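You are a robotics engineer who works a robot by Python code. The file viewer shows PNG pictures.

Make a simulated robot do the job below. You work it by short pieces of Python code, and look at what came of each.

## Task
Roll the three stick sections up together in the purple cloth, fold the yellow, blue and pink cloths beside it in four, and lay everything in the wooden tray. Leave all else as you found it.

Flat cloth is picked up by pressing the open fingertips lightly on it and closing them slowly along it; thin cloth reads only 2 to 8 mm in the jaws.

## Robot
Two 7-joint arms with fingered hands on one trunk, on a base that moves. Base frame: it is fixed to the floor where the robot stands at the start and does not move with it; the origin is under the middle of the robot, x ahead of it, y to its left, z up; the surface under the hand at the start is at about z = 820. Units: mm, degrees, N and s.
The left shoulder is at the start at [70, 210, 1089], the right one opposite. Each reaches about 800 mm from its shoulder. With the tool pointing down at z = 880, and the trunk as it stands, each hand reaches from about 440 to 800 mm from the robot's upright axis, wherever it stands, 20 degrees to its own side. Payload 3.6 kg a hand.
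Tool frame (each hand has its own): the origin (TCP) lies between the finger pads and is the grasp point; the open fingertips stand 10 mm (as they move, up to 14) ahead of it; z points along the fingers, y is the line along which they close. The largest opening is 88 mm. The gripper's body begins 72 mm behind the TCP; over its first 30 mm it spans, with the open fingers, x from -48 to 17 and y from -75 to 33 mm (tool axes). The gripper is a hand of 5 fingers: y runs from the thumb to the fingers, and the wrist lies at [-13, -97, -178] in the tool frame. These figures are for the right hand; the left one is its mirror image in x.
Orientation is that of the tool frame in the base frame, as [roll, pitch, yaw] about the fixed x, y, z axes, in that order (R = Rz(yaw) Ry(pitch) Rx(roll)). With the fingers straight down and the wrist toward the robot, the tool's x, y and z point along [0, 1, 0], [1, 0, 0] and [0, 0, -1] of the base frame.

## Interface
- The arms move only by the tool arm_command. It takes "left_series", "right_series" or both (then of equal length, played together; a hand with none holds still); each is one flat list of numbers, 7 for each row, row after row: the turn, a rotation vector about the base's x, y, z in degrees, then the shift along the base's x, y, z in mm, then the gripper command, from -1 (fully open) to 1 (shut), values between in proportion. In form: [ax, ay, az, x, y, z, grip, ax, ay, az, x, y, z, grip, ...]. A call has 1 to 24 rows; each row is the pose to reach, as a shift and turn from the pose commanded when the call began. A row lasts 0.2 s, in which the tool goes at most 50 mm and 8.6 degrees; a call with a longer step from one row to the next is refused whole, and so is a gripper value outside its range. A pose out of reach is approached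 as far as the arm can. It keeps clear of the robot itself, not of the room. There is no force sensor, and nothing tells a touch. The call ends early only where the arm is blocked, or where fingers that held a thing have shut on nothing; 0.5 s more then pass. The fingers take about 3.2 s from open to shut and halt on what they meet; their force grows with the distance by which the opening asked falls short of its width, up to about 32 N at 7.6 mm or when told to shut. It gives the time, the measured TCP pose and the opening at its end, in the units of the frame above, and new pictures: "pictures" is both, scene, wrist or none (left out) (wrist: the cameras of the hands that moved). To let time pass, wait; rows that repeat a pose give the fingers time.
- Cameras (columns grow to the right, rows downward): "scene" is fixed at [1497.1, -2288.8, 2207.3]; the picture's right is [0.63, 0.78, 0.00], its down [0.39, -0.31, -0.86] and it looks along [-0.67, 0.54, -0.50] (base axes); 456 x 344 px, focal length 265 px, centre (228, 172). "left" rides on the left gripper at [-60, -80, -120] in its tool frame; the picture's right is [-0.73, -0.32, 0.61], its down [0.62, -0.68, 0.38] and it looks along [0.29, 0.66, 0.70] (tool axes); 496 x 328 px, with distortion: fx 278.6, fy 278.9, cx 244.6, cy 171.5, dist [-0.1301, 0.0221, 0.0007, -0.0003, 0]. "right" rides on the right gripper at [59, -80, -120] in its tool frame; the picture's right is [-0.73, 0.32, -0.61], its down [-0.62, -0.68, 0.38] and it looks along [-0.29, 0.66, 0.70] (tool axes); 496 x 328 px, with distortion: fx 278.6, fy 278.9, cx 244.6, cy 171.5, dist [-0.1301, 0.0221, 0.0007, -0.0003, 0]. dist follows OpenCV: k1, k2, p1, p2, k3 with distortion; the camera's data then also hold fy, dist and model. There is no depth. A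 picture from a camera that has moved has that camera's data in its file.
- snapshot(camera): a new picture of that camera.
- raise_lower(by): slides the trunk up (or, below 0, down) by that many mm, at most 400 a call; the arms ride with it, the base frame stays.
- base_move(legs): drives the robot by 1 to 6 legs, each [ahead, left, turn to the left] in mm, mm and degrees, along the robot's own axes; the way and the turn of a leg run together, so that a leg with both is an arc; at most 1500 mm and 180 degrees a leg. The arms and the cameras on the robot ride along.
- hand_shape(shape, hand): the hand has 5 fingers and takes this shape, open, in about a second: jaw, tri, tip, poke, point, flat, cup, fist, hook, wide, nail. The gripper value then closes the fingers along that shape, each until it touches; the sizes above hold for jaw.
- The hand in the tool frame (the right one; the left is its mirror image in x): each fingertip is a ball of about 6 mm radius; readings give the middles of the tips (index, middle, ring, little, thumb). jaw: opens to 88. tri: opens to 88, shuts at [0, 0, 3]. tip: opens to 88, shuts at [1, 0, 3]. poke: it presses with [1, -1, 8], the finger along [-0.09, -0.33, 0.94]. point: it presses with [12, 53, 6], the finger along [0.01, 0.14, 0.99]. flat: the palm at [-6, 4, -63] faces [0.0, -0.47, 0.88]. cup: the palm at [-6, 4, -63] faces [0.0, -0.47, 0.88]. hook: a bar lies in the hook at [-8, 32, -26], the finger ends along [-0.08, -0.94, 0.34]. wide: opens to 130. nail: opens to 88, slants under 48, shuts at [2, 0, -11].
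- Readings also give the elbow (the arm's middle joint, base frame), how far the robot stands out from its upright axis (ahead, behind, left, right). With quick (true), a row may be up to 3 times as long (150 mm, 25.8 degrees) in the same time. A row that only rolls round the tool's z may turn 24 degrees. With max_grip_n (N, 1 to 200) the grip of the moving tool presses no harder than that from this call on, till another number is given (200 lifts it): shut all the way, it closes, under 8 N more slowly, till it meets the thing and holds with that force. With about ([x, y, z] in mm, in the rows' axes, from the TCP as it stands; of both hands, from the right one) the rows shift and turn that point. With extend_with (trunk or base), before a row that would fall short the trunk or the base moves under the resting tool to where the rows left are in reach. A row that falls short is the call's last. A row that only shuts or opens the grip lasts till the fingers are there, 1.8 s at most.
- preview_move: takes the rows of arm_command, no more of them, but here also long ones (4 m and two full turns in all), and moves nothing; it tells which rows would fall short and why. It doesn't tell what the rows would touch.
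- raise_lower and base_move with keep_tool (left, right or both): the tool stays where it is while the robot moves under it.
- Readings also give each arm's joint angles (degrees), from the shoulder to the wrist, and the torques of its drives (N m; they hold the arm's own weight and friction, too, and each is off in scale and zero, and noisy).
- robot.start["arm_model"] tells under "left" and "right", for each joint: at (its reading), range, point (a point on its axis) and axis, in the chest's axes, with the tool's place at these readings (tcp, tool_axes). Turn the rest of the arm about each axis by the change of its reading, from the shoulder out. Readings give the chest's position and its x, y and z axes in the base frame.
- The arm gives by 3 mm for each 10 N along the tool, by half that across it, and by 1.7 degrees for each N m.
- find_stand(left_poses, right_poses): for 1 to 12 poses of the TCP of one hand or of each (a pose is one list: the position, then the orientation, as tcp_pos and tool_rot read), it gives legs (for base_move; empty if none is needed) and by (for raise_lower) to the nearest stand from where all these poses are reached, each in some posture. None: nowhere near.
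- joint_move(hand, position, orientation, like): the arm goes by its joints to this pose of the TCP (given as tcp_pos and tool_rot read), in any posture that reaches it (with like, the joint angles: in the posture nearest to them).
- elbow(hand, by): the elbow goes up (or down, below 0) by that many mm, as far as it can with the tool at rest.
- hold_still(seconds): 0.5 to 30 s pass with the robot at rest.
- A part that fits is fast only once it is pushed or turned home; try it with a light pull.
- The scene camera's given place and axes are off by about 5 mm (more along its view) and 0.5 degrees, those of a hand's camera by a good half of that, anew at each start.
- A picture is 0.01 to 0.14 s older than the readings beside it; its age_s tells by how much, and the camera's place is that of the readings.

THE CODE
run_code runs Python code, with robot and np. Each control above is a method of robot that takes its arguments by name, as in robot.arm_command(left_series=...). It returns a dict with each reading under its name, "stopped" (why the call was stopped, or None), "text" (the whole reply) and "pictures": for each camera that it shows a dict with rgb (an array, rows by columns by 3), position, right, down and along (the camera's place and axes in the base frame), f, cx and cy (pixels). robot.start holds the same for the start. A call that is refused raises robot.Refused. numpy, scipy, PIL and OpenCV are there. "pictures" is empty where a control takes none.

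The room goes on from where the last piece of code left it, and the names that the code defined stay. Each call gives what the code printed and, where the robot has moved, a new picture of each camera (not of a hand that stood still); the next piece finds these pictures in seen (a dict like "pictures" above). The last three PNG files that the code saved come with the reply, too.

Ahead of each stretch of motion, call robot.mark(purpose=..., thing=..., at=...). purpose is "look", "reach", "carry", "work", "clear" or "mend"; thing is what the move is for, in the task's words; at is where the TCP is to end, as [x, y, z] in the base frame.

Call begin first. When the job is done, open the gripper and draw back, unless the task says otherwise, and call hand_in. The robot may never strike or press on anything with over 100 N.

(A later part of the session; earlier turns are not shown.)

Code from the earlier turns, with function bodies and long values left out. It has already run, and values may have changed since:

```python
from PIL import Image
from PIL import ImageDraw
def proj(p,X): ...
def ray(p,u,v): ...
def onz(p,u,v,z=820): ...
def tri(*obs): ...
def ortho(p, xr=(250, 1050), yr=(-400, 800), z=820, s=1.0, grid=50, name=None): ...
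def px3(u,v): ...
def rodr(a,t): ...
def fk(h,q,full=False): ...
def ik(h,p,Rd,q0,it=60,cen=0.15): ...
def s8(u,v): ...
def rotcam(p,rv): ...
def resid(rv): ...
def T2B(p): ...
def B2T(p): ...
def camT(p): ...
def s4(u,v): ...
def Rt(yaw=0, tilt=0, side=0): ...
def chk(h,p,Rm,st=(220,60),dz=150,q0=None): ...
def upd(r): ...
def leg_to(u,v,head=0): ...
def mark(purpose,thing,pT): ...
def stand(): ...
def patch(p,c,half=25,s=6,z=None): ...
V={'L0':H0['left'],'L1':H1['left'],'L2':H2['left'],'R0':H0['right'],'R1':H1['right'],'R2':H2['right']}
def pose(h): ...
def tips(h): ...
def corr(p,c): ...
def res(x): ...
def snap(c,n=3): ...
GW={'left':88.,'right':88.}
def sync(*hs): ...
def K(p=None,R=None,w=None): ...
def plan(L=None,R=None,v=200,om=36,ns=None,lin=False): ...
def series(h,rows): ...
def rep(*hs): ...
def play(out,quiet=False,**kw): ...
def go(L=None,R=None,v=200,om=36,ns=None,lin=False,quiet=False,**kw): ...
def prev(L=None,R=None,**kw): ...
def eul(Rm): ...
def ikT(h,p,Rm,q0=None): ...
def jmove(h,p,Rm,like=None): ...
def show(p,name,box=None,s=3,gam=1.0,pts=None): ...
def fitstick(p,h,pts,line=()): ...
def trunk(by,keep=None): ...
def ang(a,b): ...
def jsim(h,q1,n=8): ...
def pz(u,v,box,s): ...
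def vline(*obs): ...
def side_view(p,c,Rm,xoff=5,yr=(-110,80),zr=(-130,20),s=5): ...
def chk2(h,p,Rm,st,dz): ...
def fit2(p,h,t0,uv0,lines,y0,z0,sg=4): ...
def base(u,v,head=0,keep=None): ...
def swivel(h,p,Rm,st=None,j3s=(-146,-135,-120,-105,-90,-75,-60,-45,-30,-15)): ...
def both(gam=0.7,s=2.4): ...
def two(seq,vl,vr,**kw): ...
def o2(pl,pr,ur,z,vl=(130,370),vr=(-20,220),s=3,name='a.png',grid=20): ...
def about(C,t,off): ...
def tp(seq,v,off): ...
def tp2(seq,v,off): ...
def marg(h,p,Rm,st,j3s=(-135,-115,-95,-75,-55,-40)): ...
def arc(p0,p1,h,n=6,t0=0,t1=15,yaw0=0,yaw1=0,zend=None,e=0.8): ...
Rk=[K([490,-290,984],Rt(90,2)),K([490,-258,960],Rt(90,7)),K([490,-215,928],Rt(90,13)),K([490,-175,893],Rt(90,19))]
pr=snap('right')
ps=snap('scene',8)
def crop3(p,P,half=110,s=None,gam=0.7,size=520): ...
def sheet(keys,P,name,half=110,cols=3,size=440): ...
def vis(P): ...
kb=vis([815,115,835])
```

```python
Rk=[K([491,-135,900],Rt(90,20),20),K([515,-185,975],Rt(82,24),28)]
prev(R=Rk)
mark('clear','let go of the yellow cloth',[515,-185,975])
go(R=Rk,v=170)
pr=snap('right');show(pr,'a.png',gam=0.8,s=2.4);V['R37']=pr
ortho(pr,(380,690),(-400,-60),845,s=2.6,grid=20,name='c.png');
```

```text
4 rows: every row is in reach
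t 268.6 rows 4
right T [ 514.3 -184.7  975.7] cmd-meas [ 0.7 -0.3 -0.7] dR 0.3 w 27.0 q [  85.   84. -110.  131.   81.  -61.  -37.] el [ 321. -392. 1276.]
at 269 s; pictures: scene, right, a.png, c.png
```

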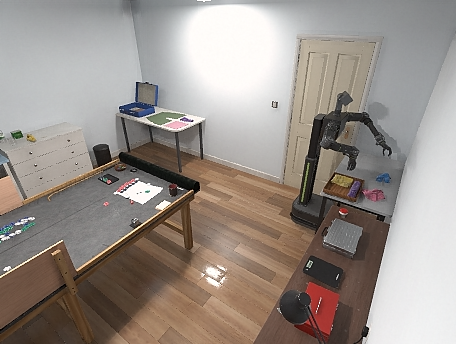

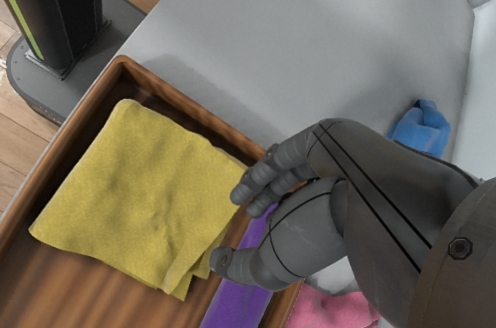

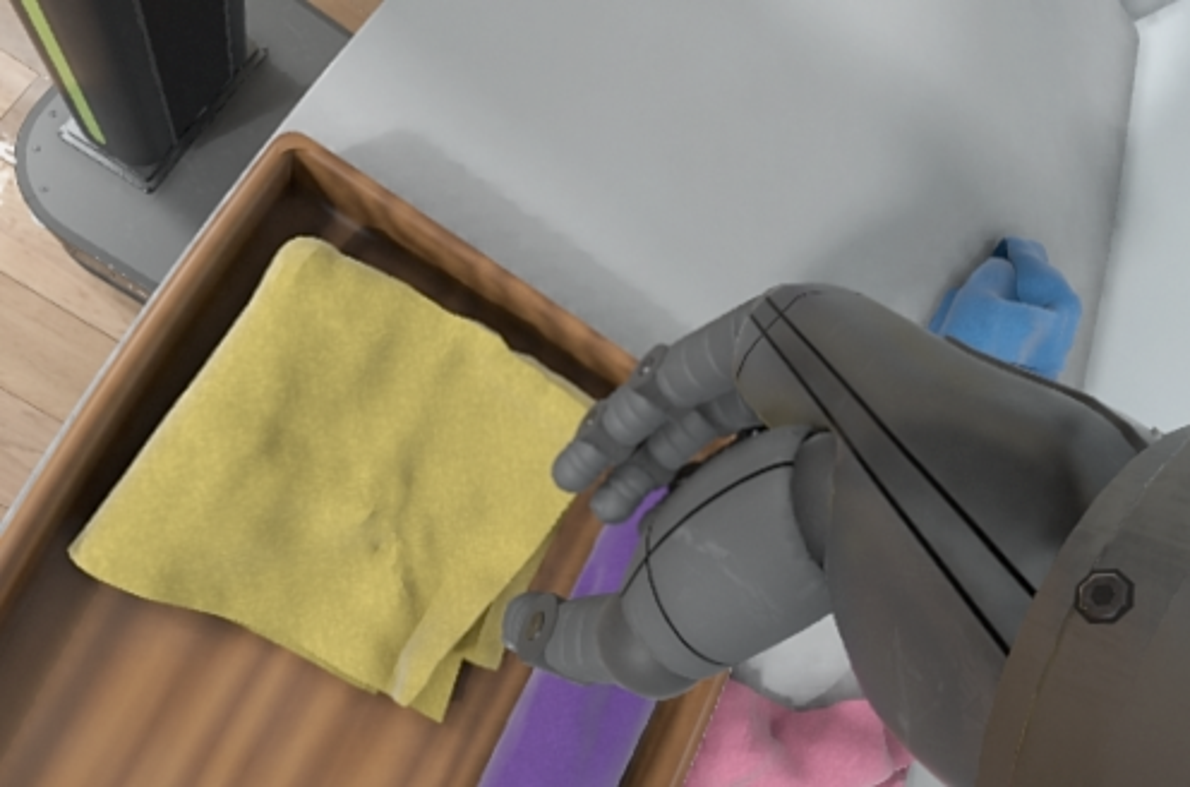

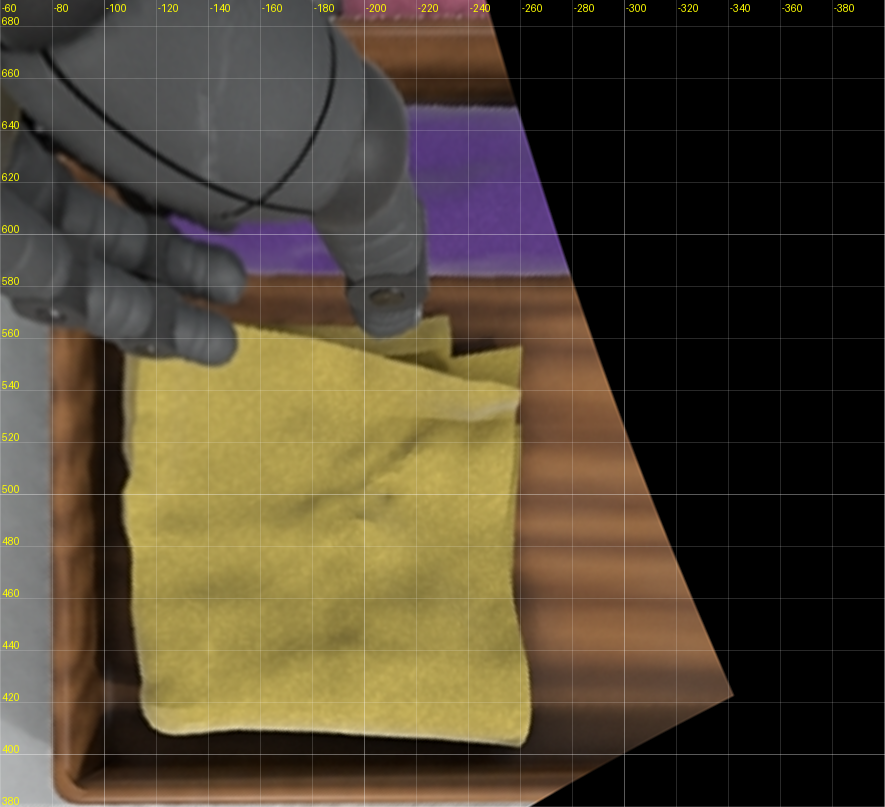

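```python
Rk=[K([640,-130,965],Rt(60,12),28),K([785,-45,905],Rt(35,0),28)]
prev(R=Rk)
mark('reach','blue cloth, a corner',[785,-45,905])
go(R=Rk,v=200)
pr=snap('right',5);show(pr,'a.png',gam=0.7,s=2.4);V['R38']=pr
crop3(pr,[815,80,835],110,size=1000).save('b.png')
```

```text
9 rows: every row is in reach
t 270.9 rows 9
right T [785.5 -44.1 905.7] cmd-meas [-0.5 -0.9 -0.7] dR 0.4 w 27.3 q [  74.   41. -104.   82.   69.  -28.   17.] el [ 503. -270. 1215.]
at 271 s; pictures: scene, right, a.png, b.png
```

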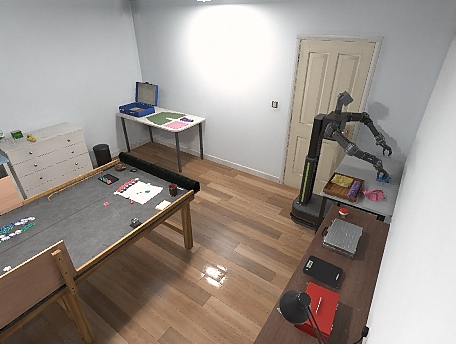

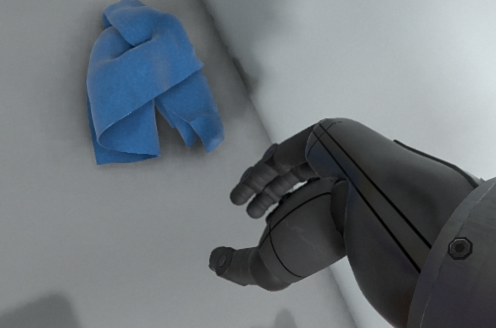

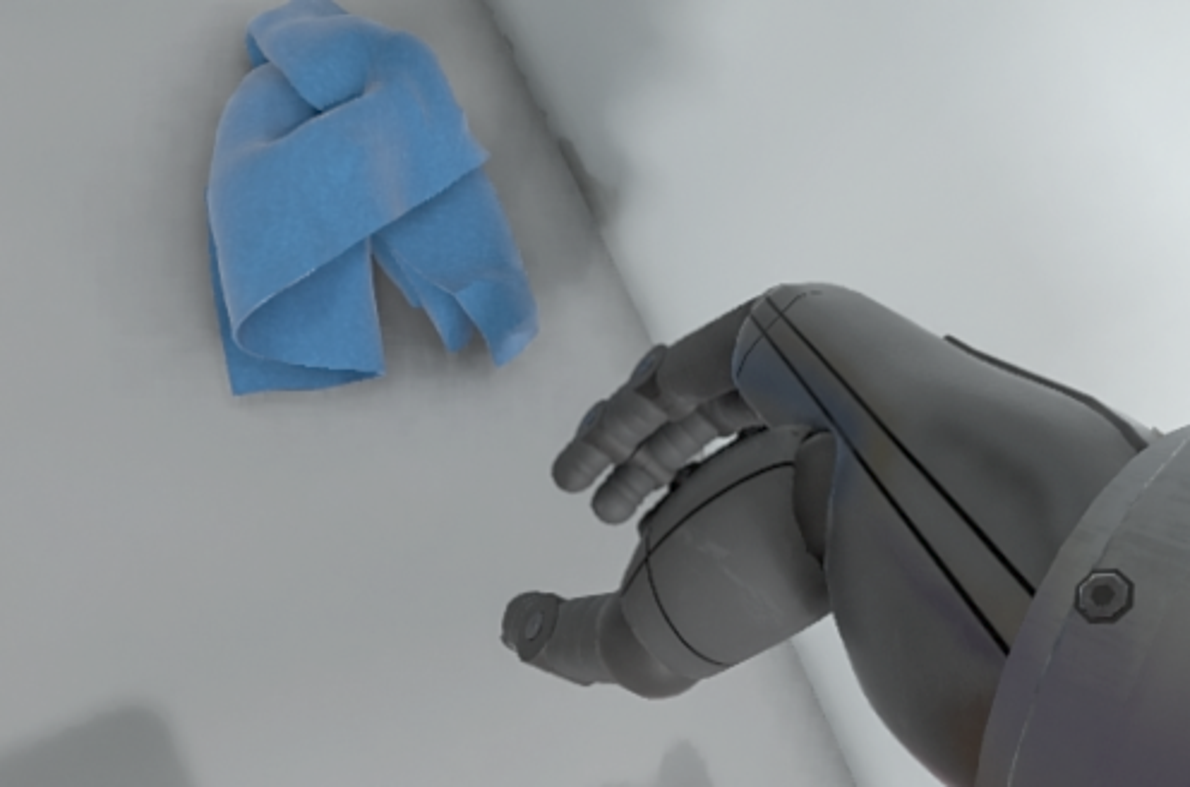

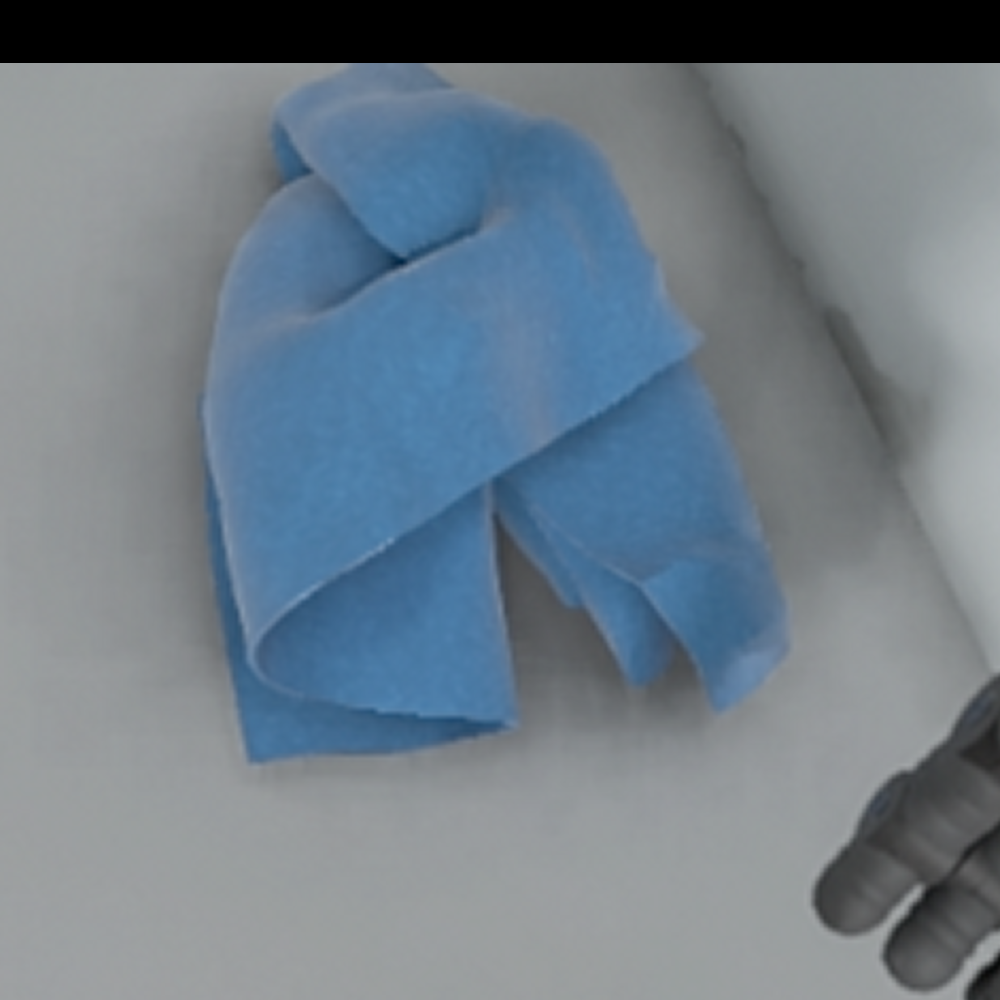

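```python
def cropbox(p,P,half):
    c=proj(p,np.array(P,float));d=np.linalg.norm(np.array(p['position'])-np.array(P));r=half/d*p['f'];return c,r
def cpx(k,P,half,size,x,y):
    p=V[k] if isinstance(k,str) else k
    c,r=cropbox(p,P,half);return (p,c[0]-r+x/size*2*r-0.5,c[1]-r+y/size*2*r-0.5)
PB=[850,40,842]
sheet(['R38','R21','L9','L5','L4','R2'],PB,'a.png',half=50)
```

```text
at 271 s; pictures: a.png
```

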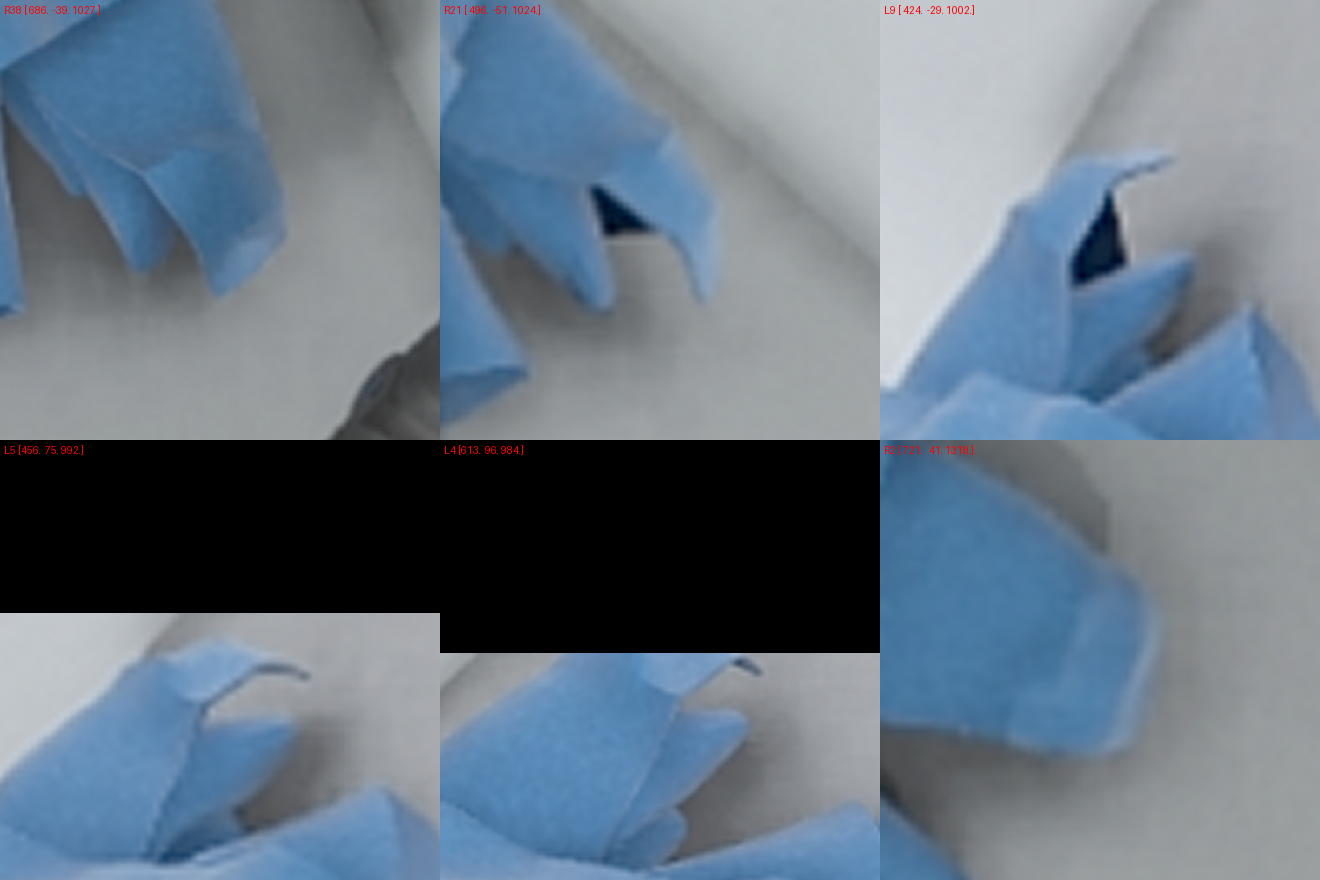

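```python
c_=lambda k,x,y:cpx(k,PB,50,440,x,y)
print('tip',tri(c_('R38',218,297),c_('R21',265,302),c_('L9',293,161),c_('L5',310,238),c_('L4',323,233)))
print('K1',tri(c_('R38',142,173),c_('R21',150,185),c_('L9',192,258),c_('L5',203,265),c_('L4',240,257)))
print('T2',tri(c_('R38',138,271),c_('R21',163,310),c_('L9',314,260),c_('L5',295,282),c_('L4',306,278)))
print('K2',tri(c_('R38',262,145),c_('R21',232,130),c_('L9',135,205),c_('L5',135,222)))
print('K3',tri(c_('R38',287,232),c_('R21',278,205),c_('L9',195,155),c_('L5',222,200)))
print('P1',tri(c_('R38',22,312),c_('R21',88,374),c_('L9',374,303),c_('L5',385,348)))
ortho(V['R2'],(720,920),(0,230),845,s=4,grid=20,name='a.png');
ortho(V['R38'],(720,920),(0,230),845,s=4,grid=20,name='b.png');
```

```text
tip (array([848.8,  25.3, 831.3]), [1.0615656685298098, 3.671675021453894, 6.264262685727968, 5.714137118051224, 5.047059342536164])
K1 (array([825.7,  48. , 850.7]), [1.915976044496171, 1.0252960089764733, 3.5550797275261994, 2.8548245774801266, 2.313530555788678])
T2 (array([833.9,  36.4, 828.3]), [0.959379924444497, 1.4901255117072014, 2.2516875287437075, 2.5979071840758765, 1.7582303814923703])
K2 (array([859.1,  50.6, 854.8]), [0.9924208909271495, 0.5525175084309077, 3.6463840515682873, 2.5802632219247084])
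K3 (array([864.8,  34.9, 845.1]), [0.9842111567804663, 1.9010981329519305, 4.57037561708753, 4.910125469627991])
P1 (array([807.6,  34.9, 820.5]), [1.134313644809398, 0.22743305025906266, 4.269233570322691, 3.1104667063783227])
at 271 s; pictures: a.png, b.png
```

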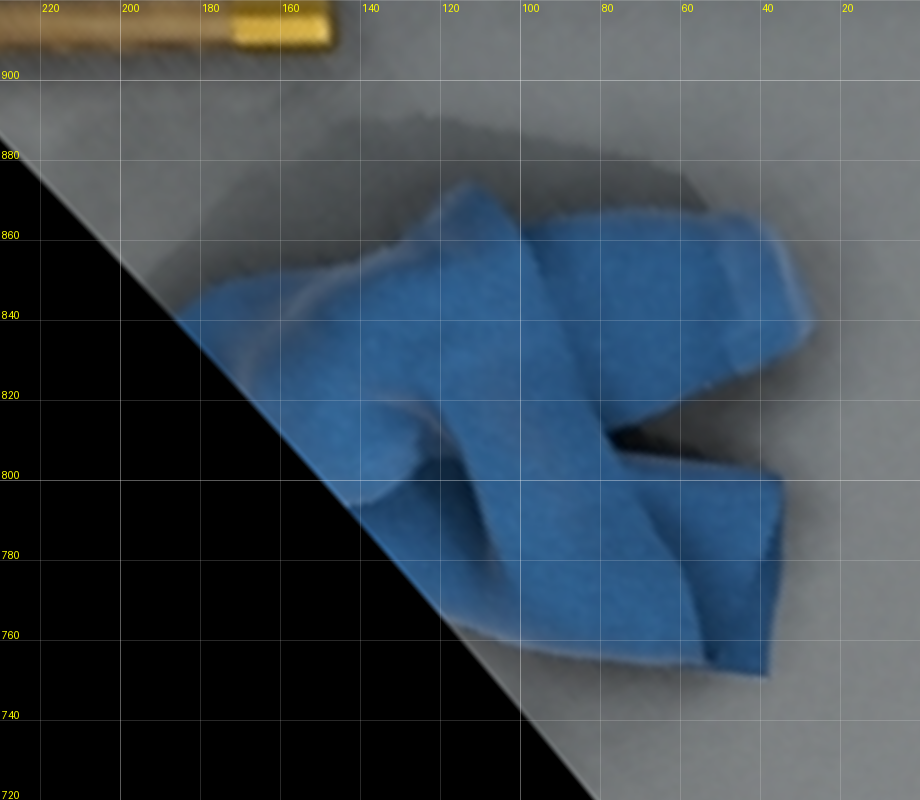

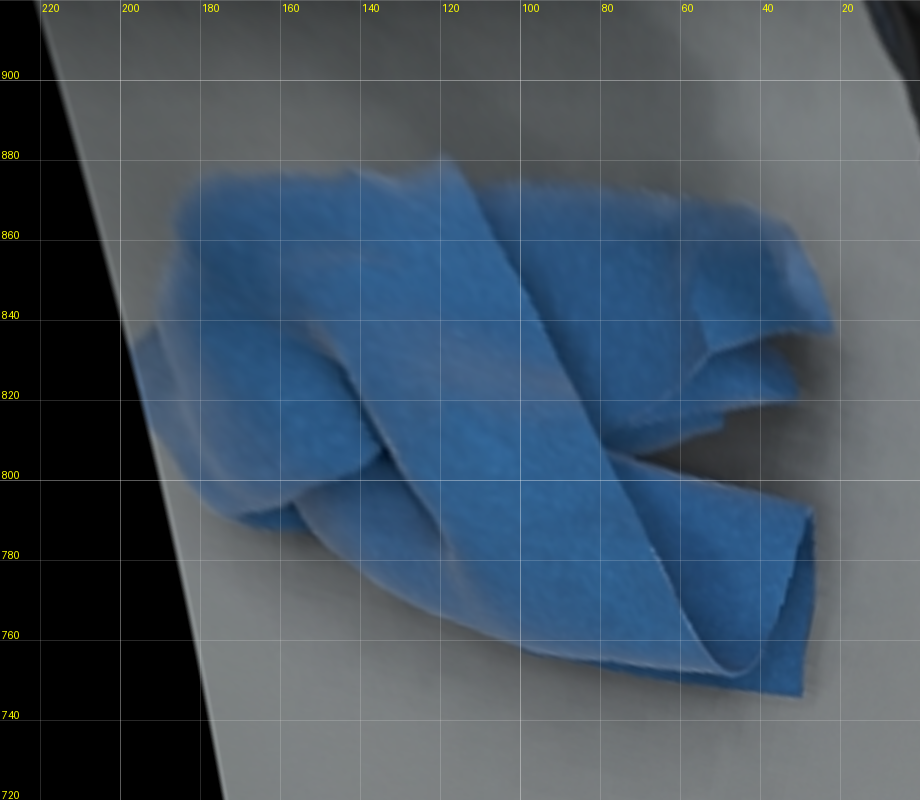

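```python
Rk=[K([815,-5,895],Rt(15,-4),36),K([843,28,878],Rt(-3,-8),44)]
prev(R=Rk+[K([845,32,842],Rt(-3,-8),44)])
mark('reach','blue cloth, raised corner',[843,28,878])
go(R=Rk,v=150)
pr=snap('right',5);show(pr,'a.png',gam=0.7,s=2.4);V['R39']=pr
crop3(pr,PB,50,size=880).save('b.png')
```

```text
7 rows: every row is in reach
t 272.9 rows 6
right T [842.7  29.7 878.6] cmd-meas [ 0.3 -1.7 -0.6] dR 0.1 w 42.1 q [ 61.  21. -89.  68.  20. -51.  78.] el [ 525. -171. 1146.]
at 273 s; pictures: scene, right, a.png, b.png
```

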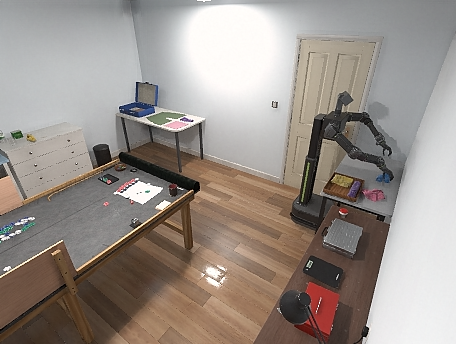

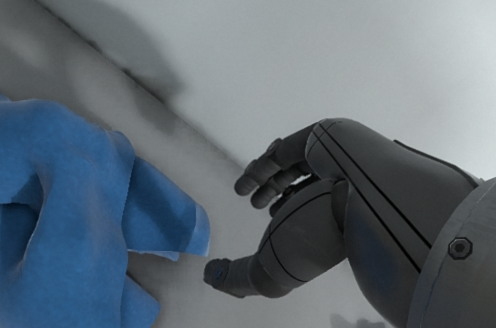

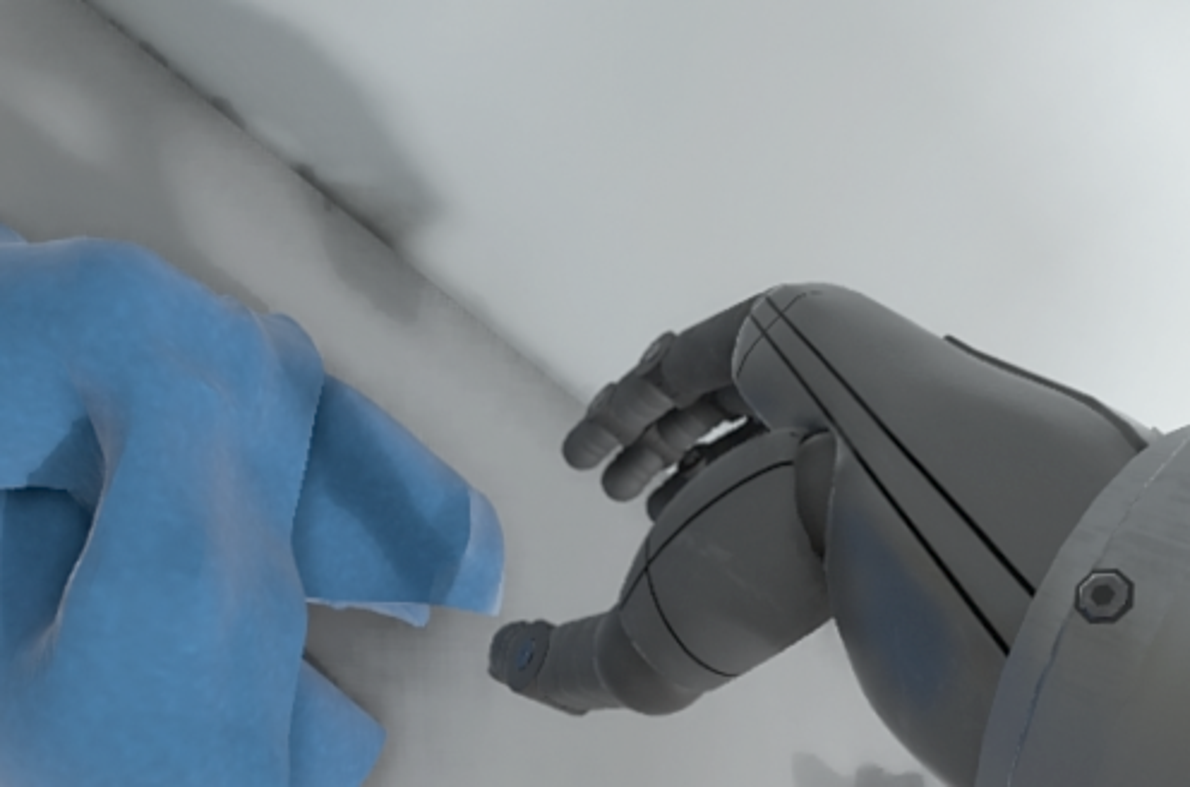

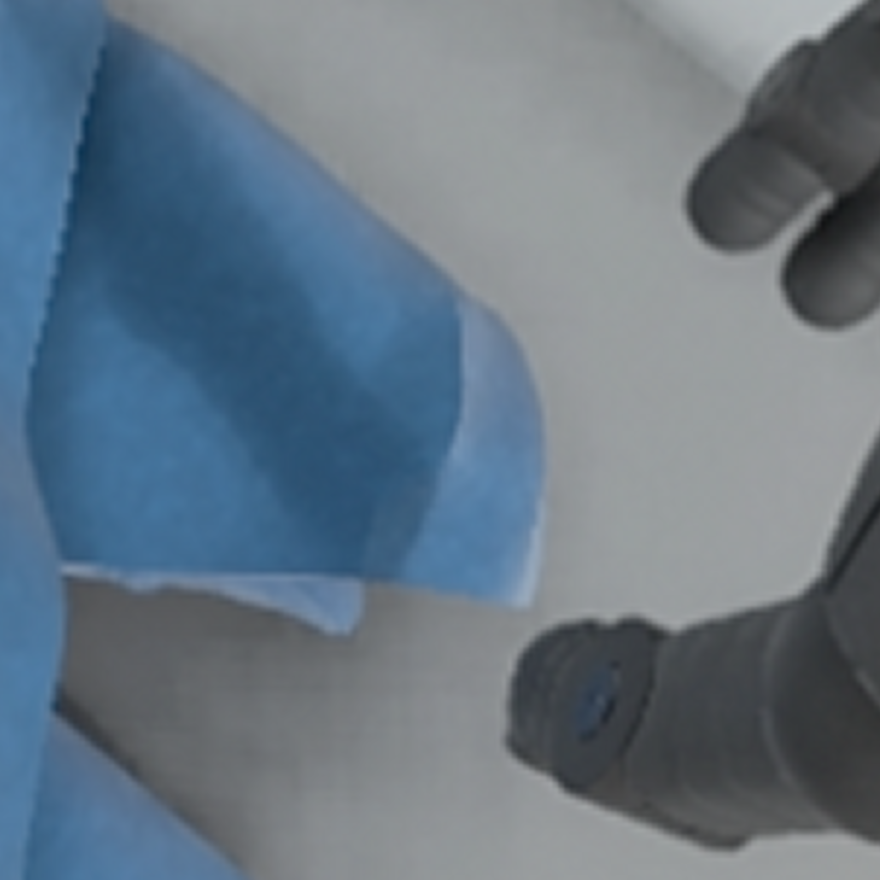

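```python
d_=lambda x,y:cpx('R39',PB,50,880,x,y)
print('tip',tri(c_('R38',218,297),d_(530,607)))
print('K1',tri(c_('R38',142,173),d_(362,578)))
print('T2',tri(c_('R38',138,271),d_(345,634)))
print('K3',tri(c_('R38',287,232),d_(528,370)))
print('K2',tri(c_('R38',262,145),d_(455,290)))
print(tips('right'))
```

```text
tip (array([839.3,  22.9, 841.8]), [0.8013268130935784, 0.801326813093577])
K1 (array([823.6,  47.5, 855.4]), [0.17154954955027352, 0.17154954955033797])
T2 (array([831.9,  37. , 829.1]), [0.7413136113762291, 0.7413136113762223])
K3 (array([864.2,  34.2, 844.2]), [0.6680619182037213, 0.6680619182038035])
K2 (array([857.1,  50.7, 856.4]), [0.11813157336081291, 0.11813157336086728])
[[871.2  33.3 878.8]
 [870.3  18.6 879.5]
 [869.3   5.9 883.1]
 [868.3  -7.9 892.3]
 [815.4  29.9 871.5]]
at 273 s; pictures: none, as the robot has not moved
```

```python
mark('reach','blue cloth, raised corner',[847,31,845])
go(R=[K([847,31,845],Rt(-3,-5),44)],v=80)
print(tips('right'))
pr=snap('right',3);crop3(pr,PB,50,size=700).save('a.png')
mark('work','pinch the corner of the blue cloth',[847,31,845])
go(R=[K([847,31,845],Rt(-3,-5),0)],ns=[11],lin=True,max_grip_n=14)
print(tips('right'))
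pr=snap('right',5);crop3(pr,PB,50,size=880).save('b.png')
```

```text
t 274.0 rows 3
right T [847.2  32.  845.2] cmd-meas [-0.2 -1.  -0.2] dR 0.3 w 42.1 q [ 60.  16. -91.  58.  24. -46.  75.] el [ 527. -146. 1138.]
[[875.7  35.6 844.1]
 [874.9  20.9 844.7]
 [874.    8.3 848.3]
 [873.5  -5.6 857.5]
 [819.6  32.3 839.5]]
t 277.2 rows 11
right T [847.1  32.2 845.2] cmd-meas [-0.1 -1.2 -0.2] dR 0.3 w 5.9 q [ 60.  16. -91.  58.  24. -46.  75.] el [ 527. -146. 1138.]
[[856.3  36.6 842.7]
 [851.9  22.9 844.5]
 [851.2   8.8 844.9]
 [852.2  -4.6 856.2]
 [847.   33.2 845.9]]
at 277 s; pictures: scene, right, a.png, b.png
```

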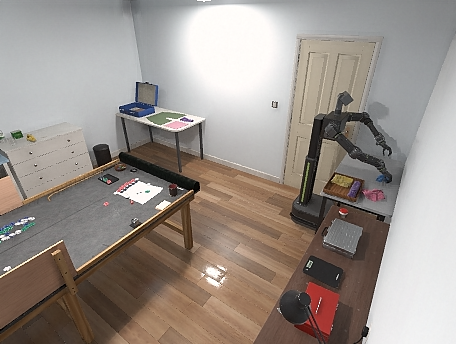

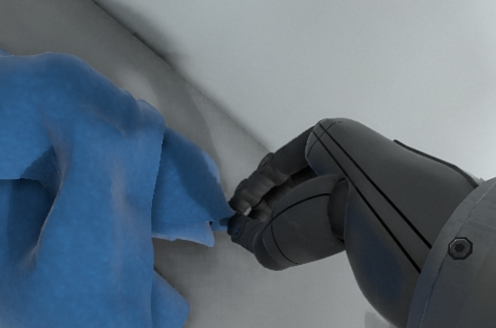

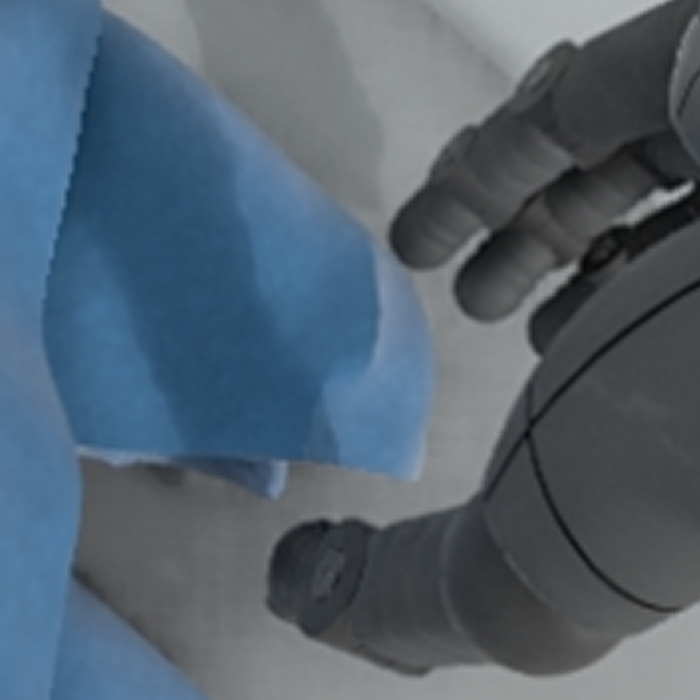

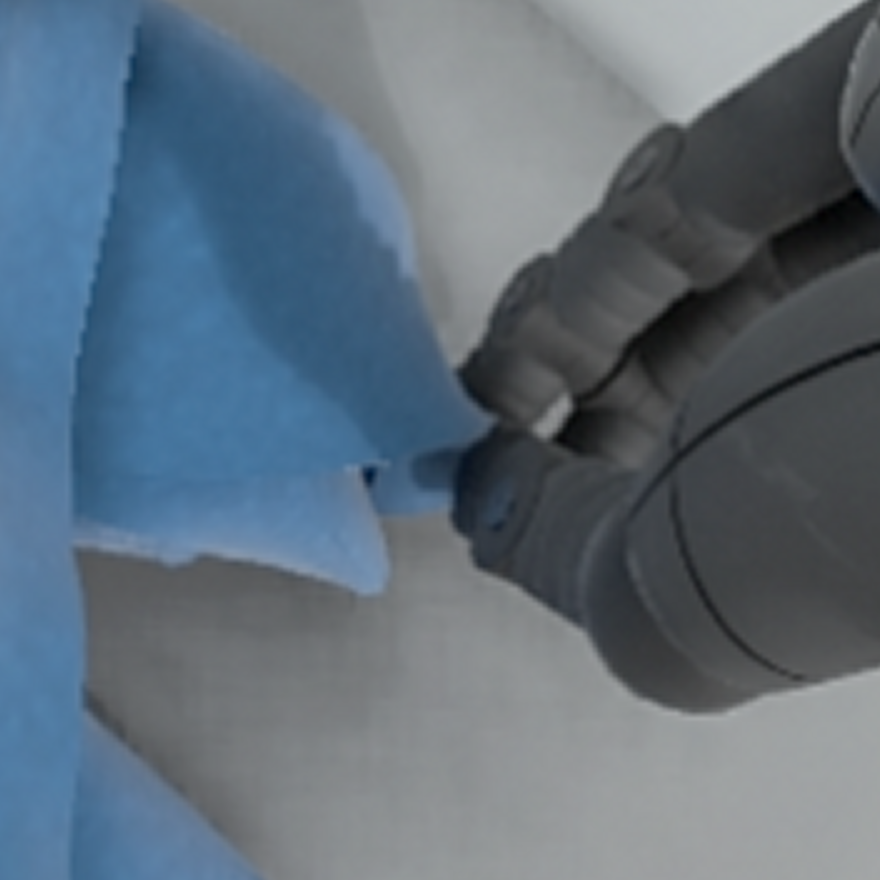

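```python
st=stand();print(st)
for p,R_ in [([830,45,930],Rt(-3,-12)),([790,70,1050],Rt(0,-28)),([750,80,1150],Rt(0,-40)),([750,80,1250],Rt(0,-50)),([700,80,1250],Rt(0,-55)),([700,80,1250],Rt(20,-55))]:
    print(p,marg('right',p,R_,st))
for p,R_ in [([740,330,1000],Rt(-30,-30)),([740,330,1000],Rt(-10,-40)),([720,300,980],Rt(-60,-30)),([720,160,960],Rt(-60,-30)),([720,160,960],Rt(-30,-45)),([720,160,960],Rt(0,-45))]:
    print(p,[(round(q[2]),round(m),el.round().tolist()) for q,m,el in swivel('left',p,R_,st,(-115,-90,-65,-45))])
```

```text
[ 198.8  122.    -0.2 1291.6]
[830, 45, 930] 12/27/22/19/17/17
[790, 70, 1050] 12/8/5/4/6/9
[750, 80, 1150] -1/-7/-9/-9/-5/2
[750, 80, 1250] -1/-9/-13/-13/-9/-2
[700, 80, 1250] -15/-23/-24/-20/-12/1
[700, 80, 1250] 5/5/5/5/5/5
[740, 330, 1000] [(-115, 32, [414.0, 599.0, 1257.0]), (-90, 34, [393.0, 603.0, 1221.0]), (-65, 34, [374.0, 599.0, 1186.0]), (-45, 34, [356.0, 589.0, 1149.0])]
[740, 330, 1000] [(-115, 28, [429.0, 586.0, 1232.0]), (-90, 28, [399.0, 591.0, 1193.0]), (-65, 28, [370.0, 586.0, 1154.0]), (-45, 28, [343.0, 571.0, 1115.0])]
[720, 300, 980] [(-65, 29, [396.0, 584.0, 1172.0]), (-45, 46, [380.0, 571.0, 1135.0])]
[720, 160, 960] [(-115, 0, [503.0, 517.0, 1225.0]), (-90, 47, [471.0, 527.0, 1170.0]), (-65, 47, [438.0, 517.0, 1116.0]), (-45, 47, [409.0, 490.0, 1070.0])]
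[720, 160, 960] [(-115, 29, [495.0, 504.0, 1179.0]), (-90, 38, [446.0, 516.0, 1124.0]), (-65, 38, [394.0, 504.0, 1072.0]), (-45, 38, [347.0, 471.0, 1030.0])]
[720, 160, 960] [(-115, -10, [524.0, 431.0, 1154.0]), (-90, 1, [462.0, 450.0, 1086.0]), (-65, 15, [390.0, 432.0, 1028.0]), (-45, 30, [324.0, 383.0, 994.0])]
at 277 s; pictures: none, as the robot has not moved
```

```python
for p,R_ in [([830,40,930],Rt(0,-12)),([810,35,1050],Rt(8,-28)),([795,30,1150],Rt(14,-42)),([785,25,1240],Rt(18,-52)),([785,25,1240],Rt(10,-60)),([785,-10,1150],Rt(0,-45)),([785,-10,1150],Rt(10,-45)),([650,-10,1000],Rt(0,-20)),([650,-10,1000],Rt(10,-20))]:
    print(p,marg('right',p,R_,st))
Rk=[K([832,42,925],Rt(0,-12)),K([812,45,1050],Rt(8,-28)),K([795,35,1160],Rt(14,-42)),K([785,28,1235],Rt(18,-52))]
Lk=[K([760,420,960],Rt(-15,-14),30),K([755,400,990],Rt(-30,-22),34),K([750,375,1010],Rt(-42,-28),38),K([745,360,1020],Rt(-48,-32),40)]
prev(L=Lk,R=Rk,v=150)
for k in Lk: print([(round(q[2]),round(m),el.round().tolist()) for q,m,el in swivel('left',k['p'],k['R'],st,(-115,-90,-65,-45))])
```

```text
[830, 40, 930] 12/30/25/22/20/19
[810, 35, 1050] 12/24/22/20/19/19
[795, 30, 1150] 12/24/24/24/24/24
[785, 25, 1240] 12/21/21/21/21/21
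[785, 25, 1240] 6/10/14/17/20/20
[785, -10, 1150] 5/5/6/8/10/13
[785, -10, 1150] 12/20/22/22/22/22
[650, -10, 1000] -1/-2/-2/-2/0/2
[650, -10, 1000] 10/10/10/10/10/10
15 rows: every row is in reach
[(-115, 32, [417.0, 598.0, 1261.0]), (-90, 44, [399.0, 601.0, 1227.0]), (-65, 44, [382.0, 598.0, 1191.0]), (-45, 44, [368.0, 588.0, 1156.0])]
[(-115, 32, [402.0, 606.0, 1266.0]), (-90, 44, [386.0, 609.0, 1235.0]), (-65, 44, [372.0, 607.0, 1204.0]), (-45, 44, [360.0, 599.0, 1172.0])]
[(-90, 14, [388.0, 609.0, 1236.0]), (-65, 43, [374.0, 606.0, 1205.0]), (-45, 46, [363.0, 598.0, 1173.0])]
[(-90, -5, [390.0, 607.0, 1235.0]), (-65, 22, [376.0, 605.0, 1203.0]), (-45, 41, [365.0, 596.0, 1171.0])]
at 277 s; pictures: scene
```

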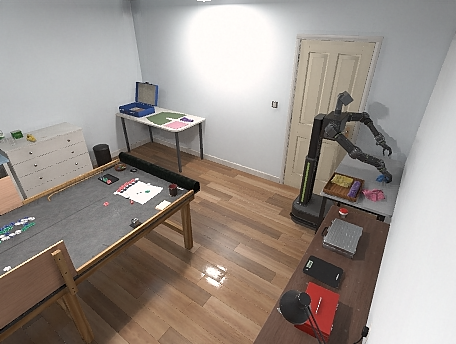

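```python
Lk=[K([775,400,955],Rt(-15,-13),30),K([782,350,975],Rt(-32,-20),34),K([785,300,995],Rt(-47,-26),38),K([785,262,1005],Rt(-58,-30),40)]
prev(L=Lk,R=Rk,v=150)
for k in Lk: print([(round(q[2]),round(m),el.round().tolist()) for q,m,el in swivel('left',k['p'],k['R'],st,(-115,-90,-65,-45))])
p=V['R33']
for xy in [(480,28),(528,60),(740,290),(540,40)]:
    print(onz(p,xy[0]/2.4,xy[1]/2.4,820).round())
```

```text
15 rows: every row is in reach
[(-115, 32, [439.0, 584.0, 1258.0]), (-90, 47, [418.0, 589.0, 1219.0]), (-65, 47, [400.0, 584.0, 1179.0]), (-45, 42, [385.0, 571.0, 1140.0])]
[(-115, 32, [448.0, 577.0, 1259.0]), (-90, 49, [428.0, 583.0, 1218.0]), (-65, 49, [410.0, 578.0, 1176.0]), (-45, 49, [395.0, 563.0, 1136.0])]
[(-90, 39, [446.0, 569.0, 1215.0]), (-65, 54, [428.0, 563.0, 1170.0]), (-45, 49, [414.0, 547.0, 1129.0])]
[(-115, -30, [486.0, 545.0, 1256.0]), (-90, 12, [465.0, 552.0, 1210.0]), (-65, 42, [447.0, 545.0, 1163.0]), (-45, 42, [433.0, 526.0, 1122.0])]
[376. 639. 820.]
[426. 664. 820.]
[744. 657. 820.]
[413. 715. 820.]
at 277 s; pictures: scene
```

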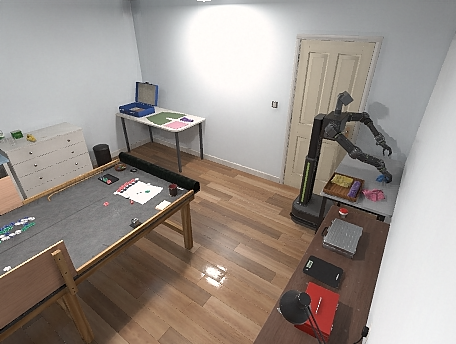

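```python
mark('work','shake out the blue cloth by its corner',[785,28,1235])
go(L=Lk,R=Rk,v=140)
pl,pr=both();V['L40'],V['R40']=pl,pr
ps=snap('scene',8);show(ps,'c.png',box=(350,120,420,200),s=11,gam=0.8)
```

```text
t 281.0 rows 15
left T [ 785.   261.8 1004.6] cmd-meas [0.  0.2 0.4] dR 0.2 w 39.4 q [  86.   49. -119.   86.   21.   20.   60.] el [ 487.  546. 1263.]
right T [ 785.    28.6 1235.4] cmd-meas [-0.  -0.6 -0.4] dR 0.1 w 2.7 q [ 77.  52. -79. 124.  -2. -54.  83.] el [ 474. -312. 1248.]
at 282 s; pictures: scene, right, left, a.png, b.png, c.png
```

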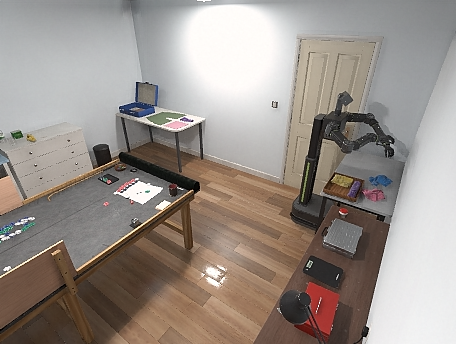

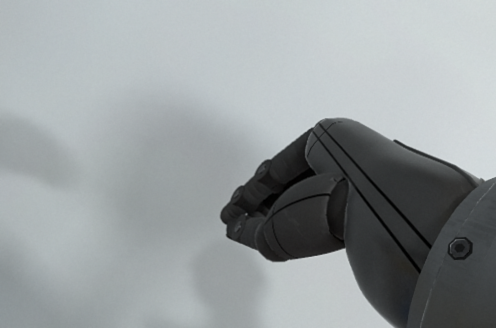

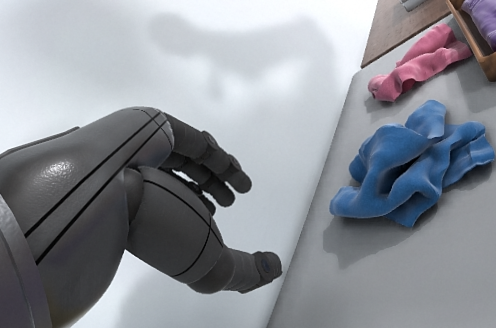

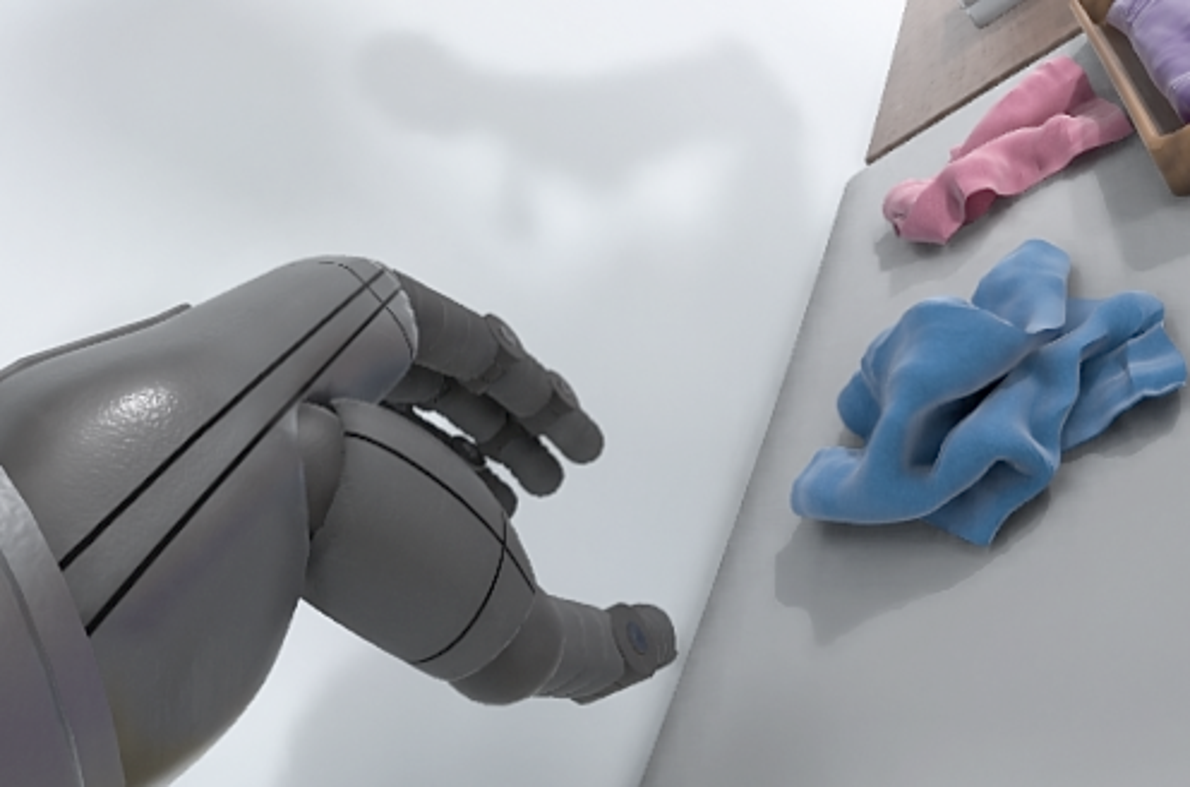

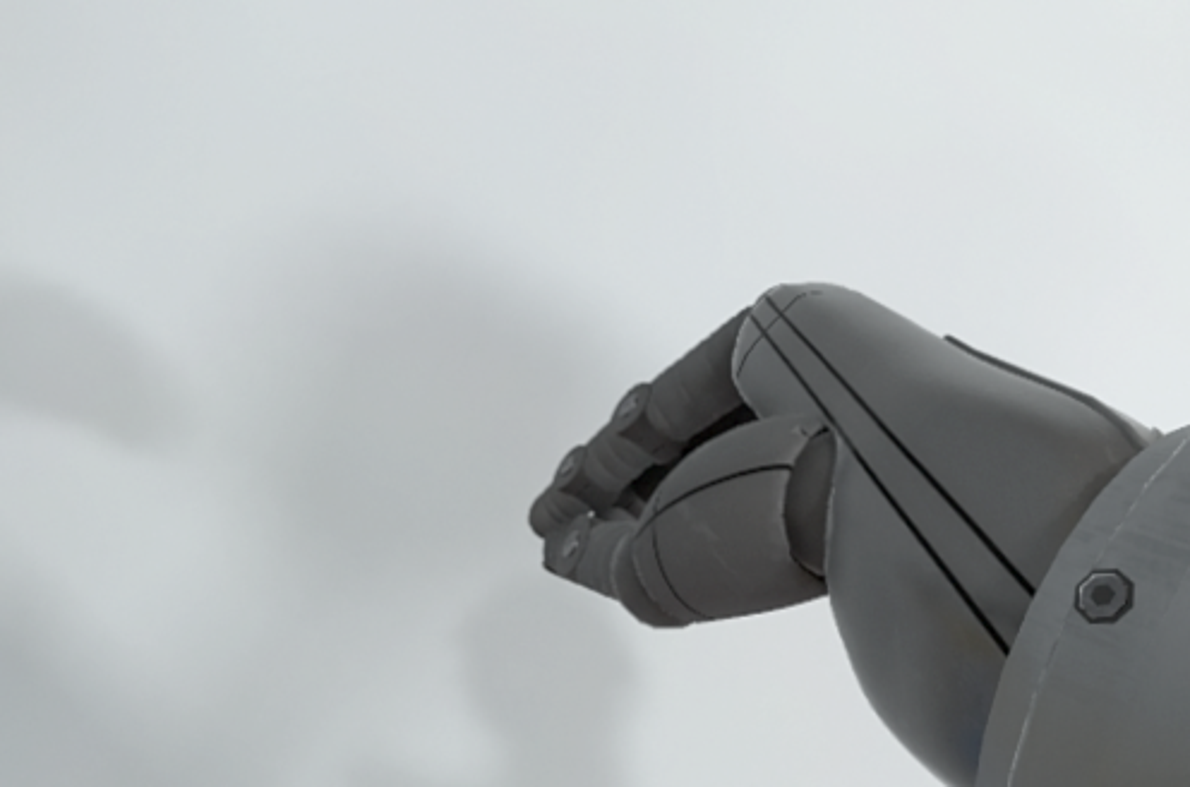

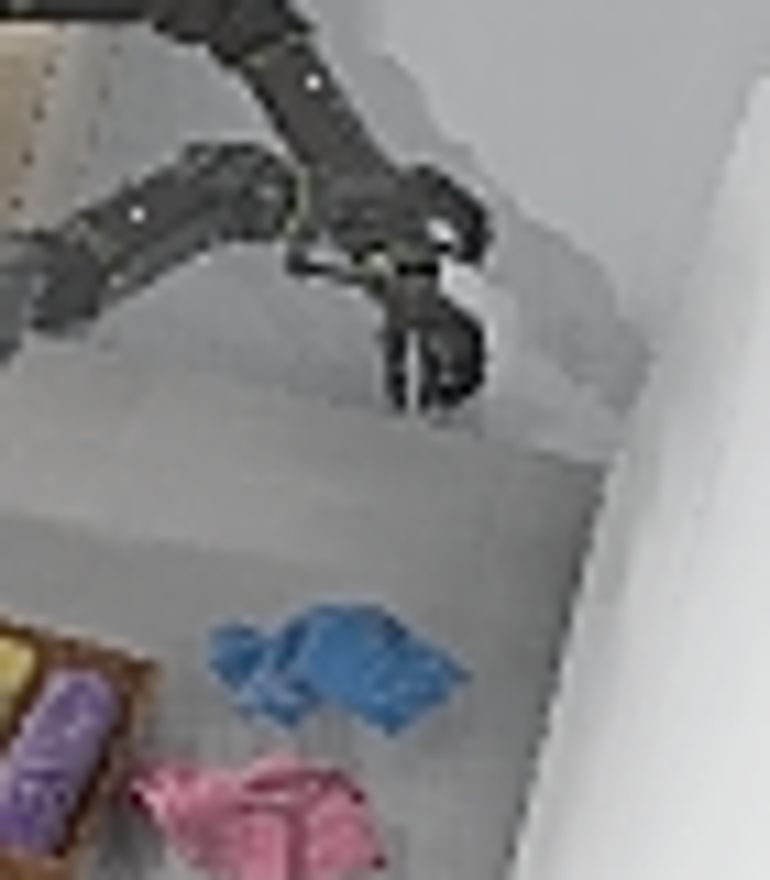

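```python
rep();print(stand(),GW)
pl=snap('left',5);V['L40']=pl
crop3(pl,[815,60,835],150,size=1100).save('a.png')
ortho(pl,(660,960),(-100,220),832,s=3,grid=20,name='b.png');
```

```text
left T [ 785.   261.8 1004.6] cmd-meas [0.  0.2 0.4] dR 0.2 w 39.4 q [  86.   49. -119.   86.   21.   20.   60.] el [ 487.  546. 1263.]
right T [ 785.    28.6 1235.4] cmd-meas [-0.  -0.6 -0.4] dR 0.1 w 2.7 q [ 77.  52. -79. 124.  -2. -54.  83.] el [ 474. -312. 1248.]
[ 198.8  122.    -0.2 1290.4] {'left': 40, 'right': 0.0}
at 282 s; pictures: a.png, b.png
```

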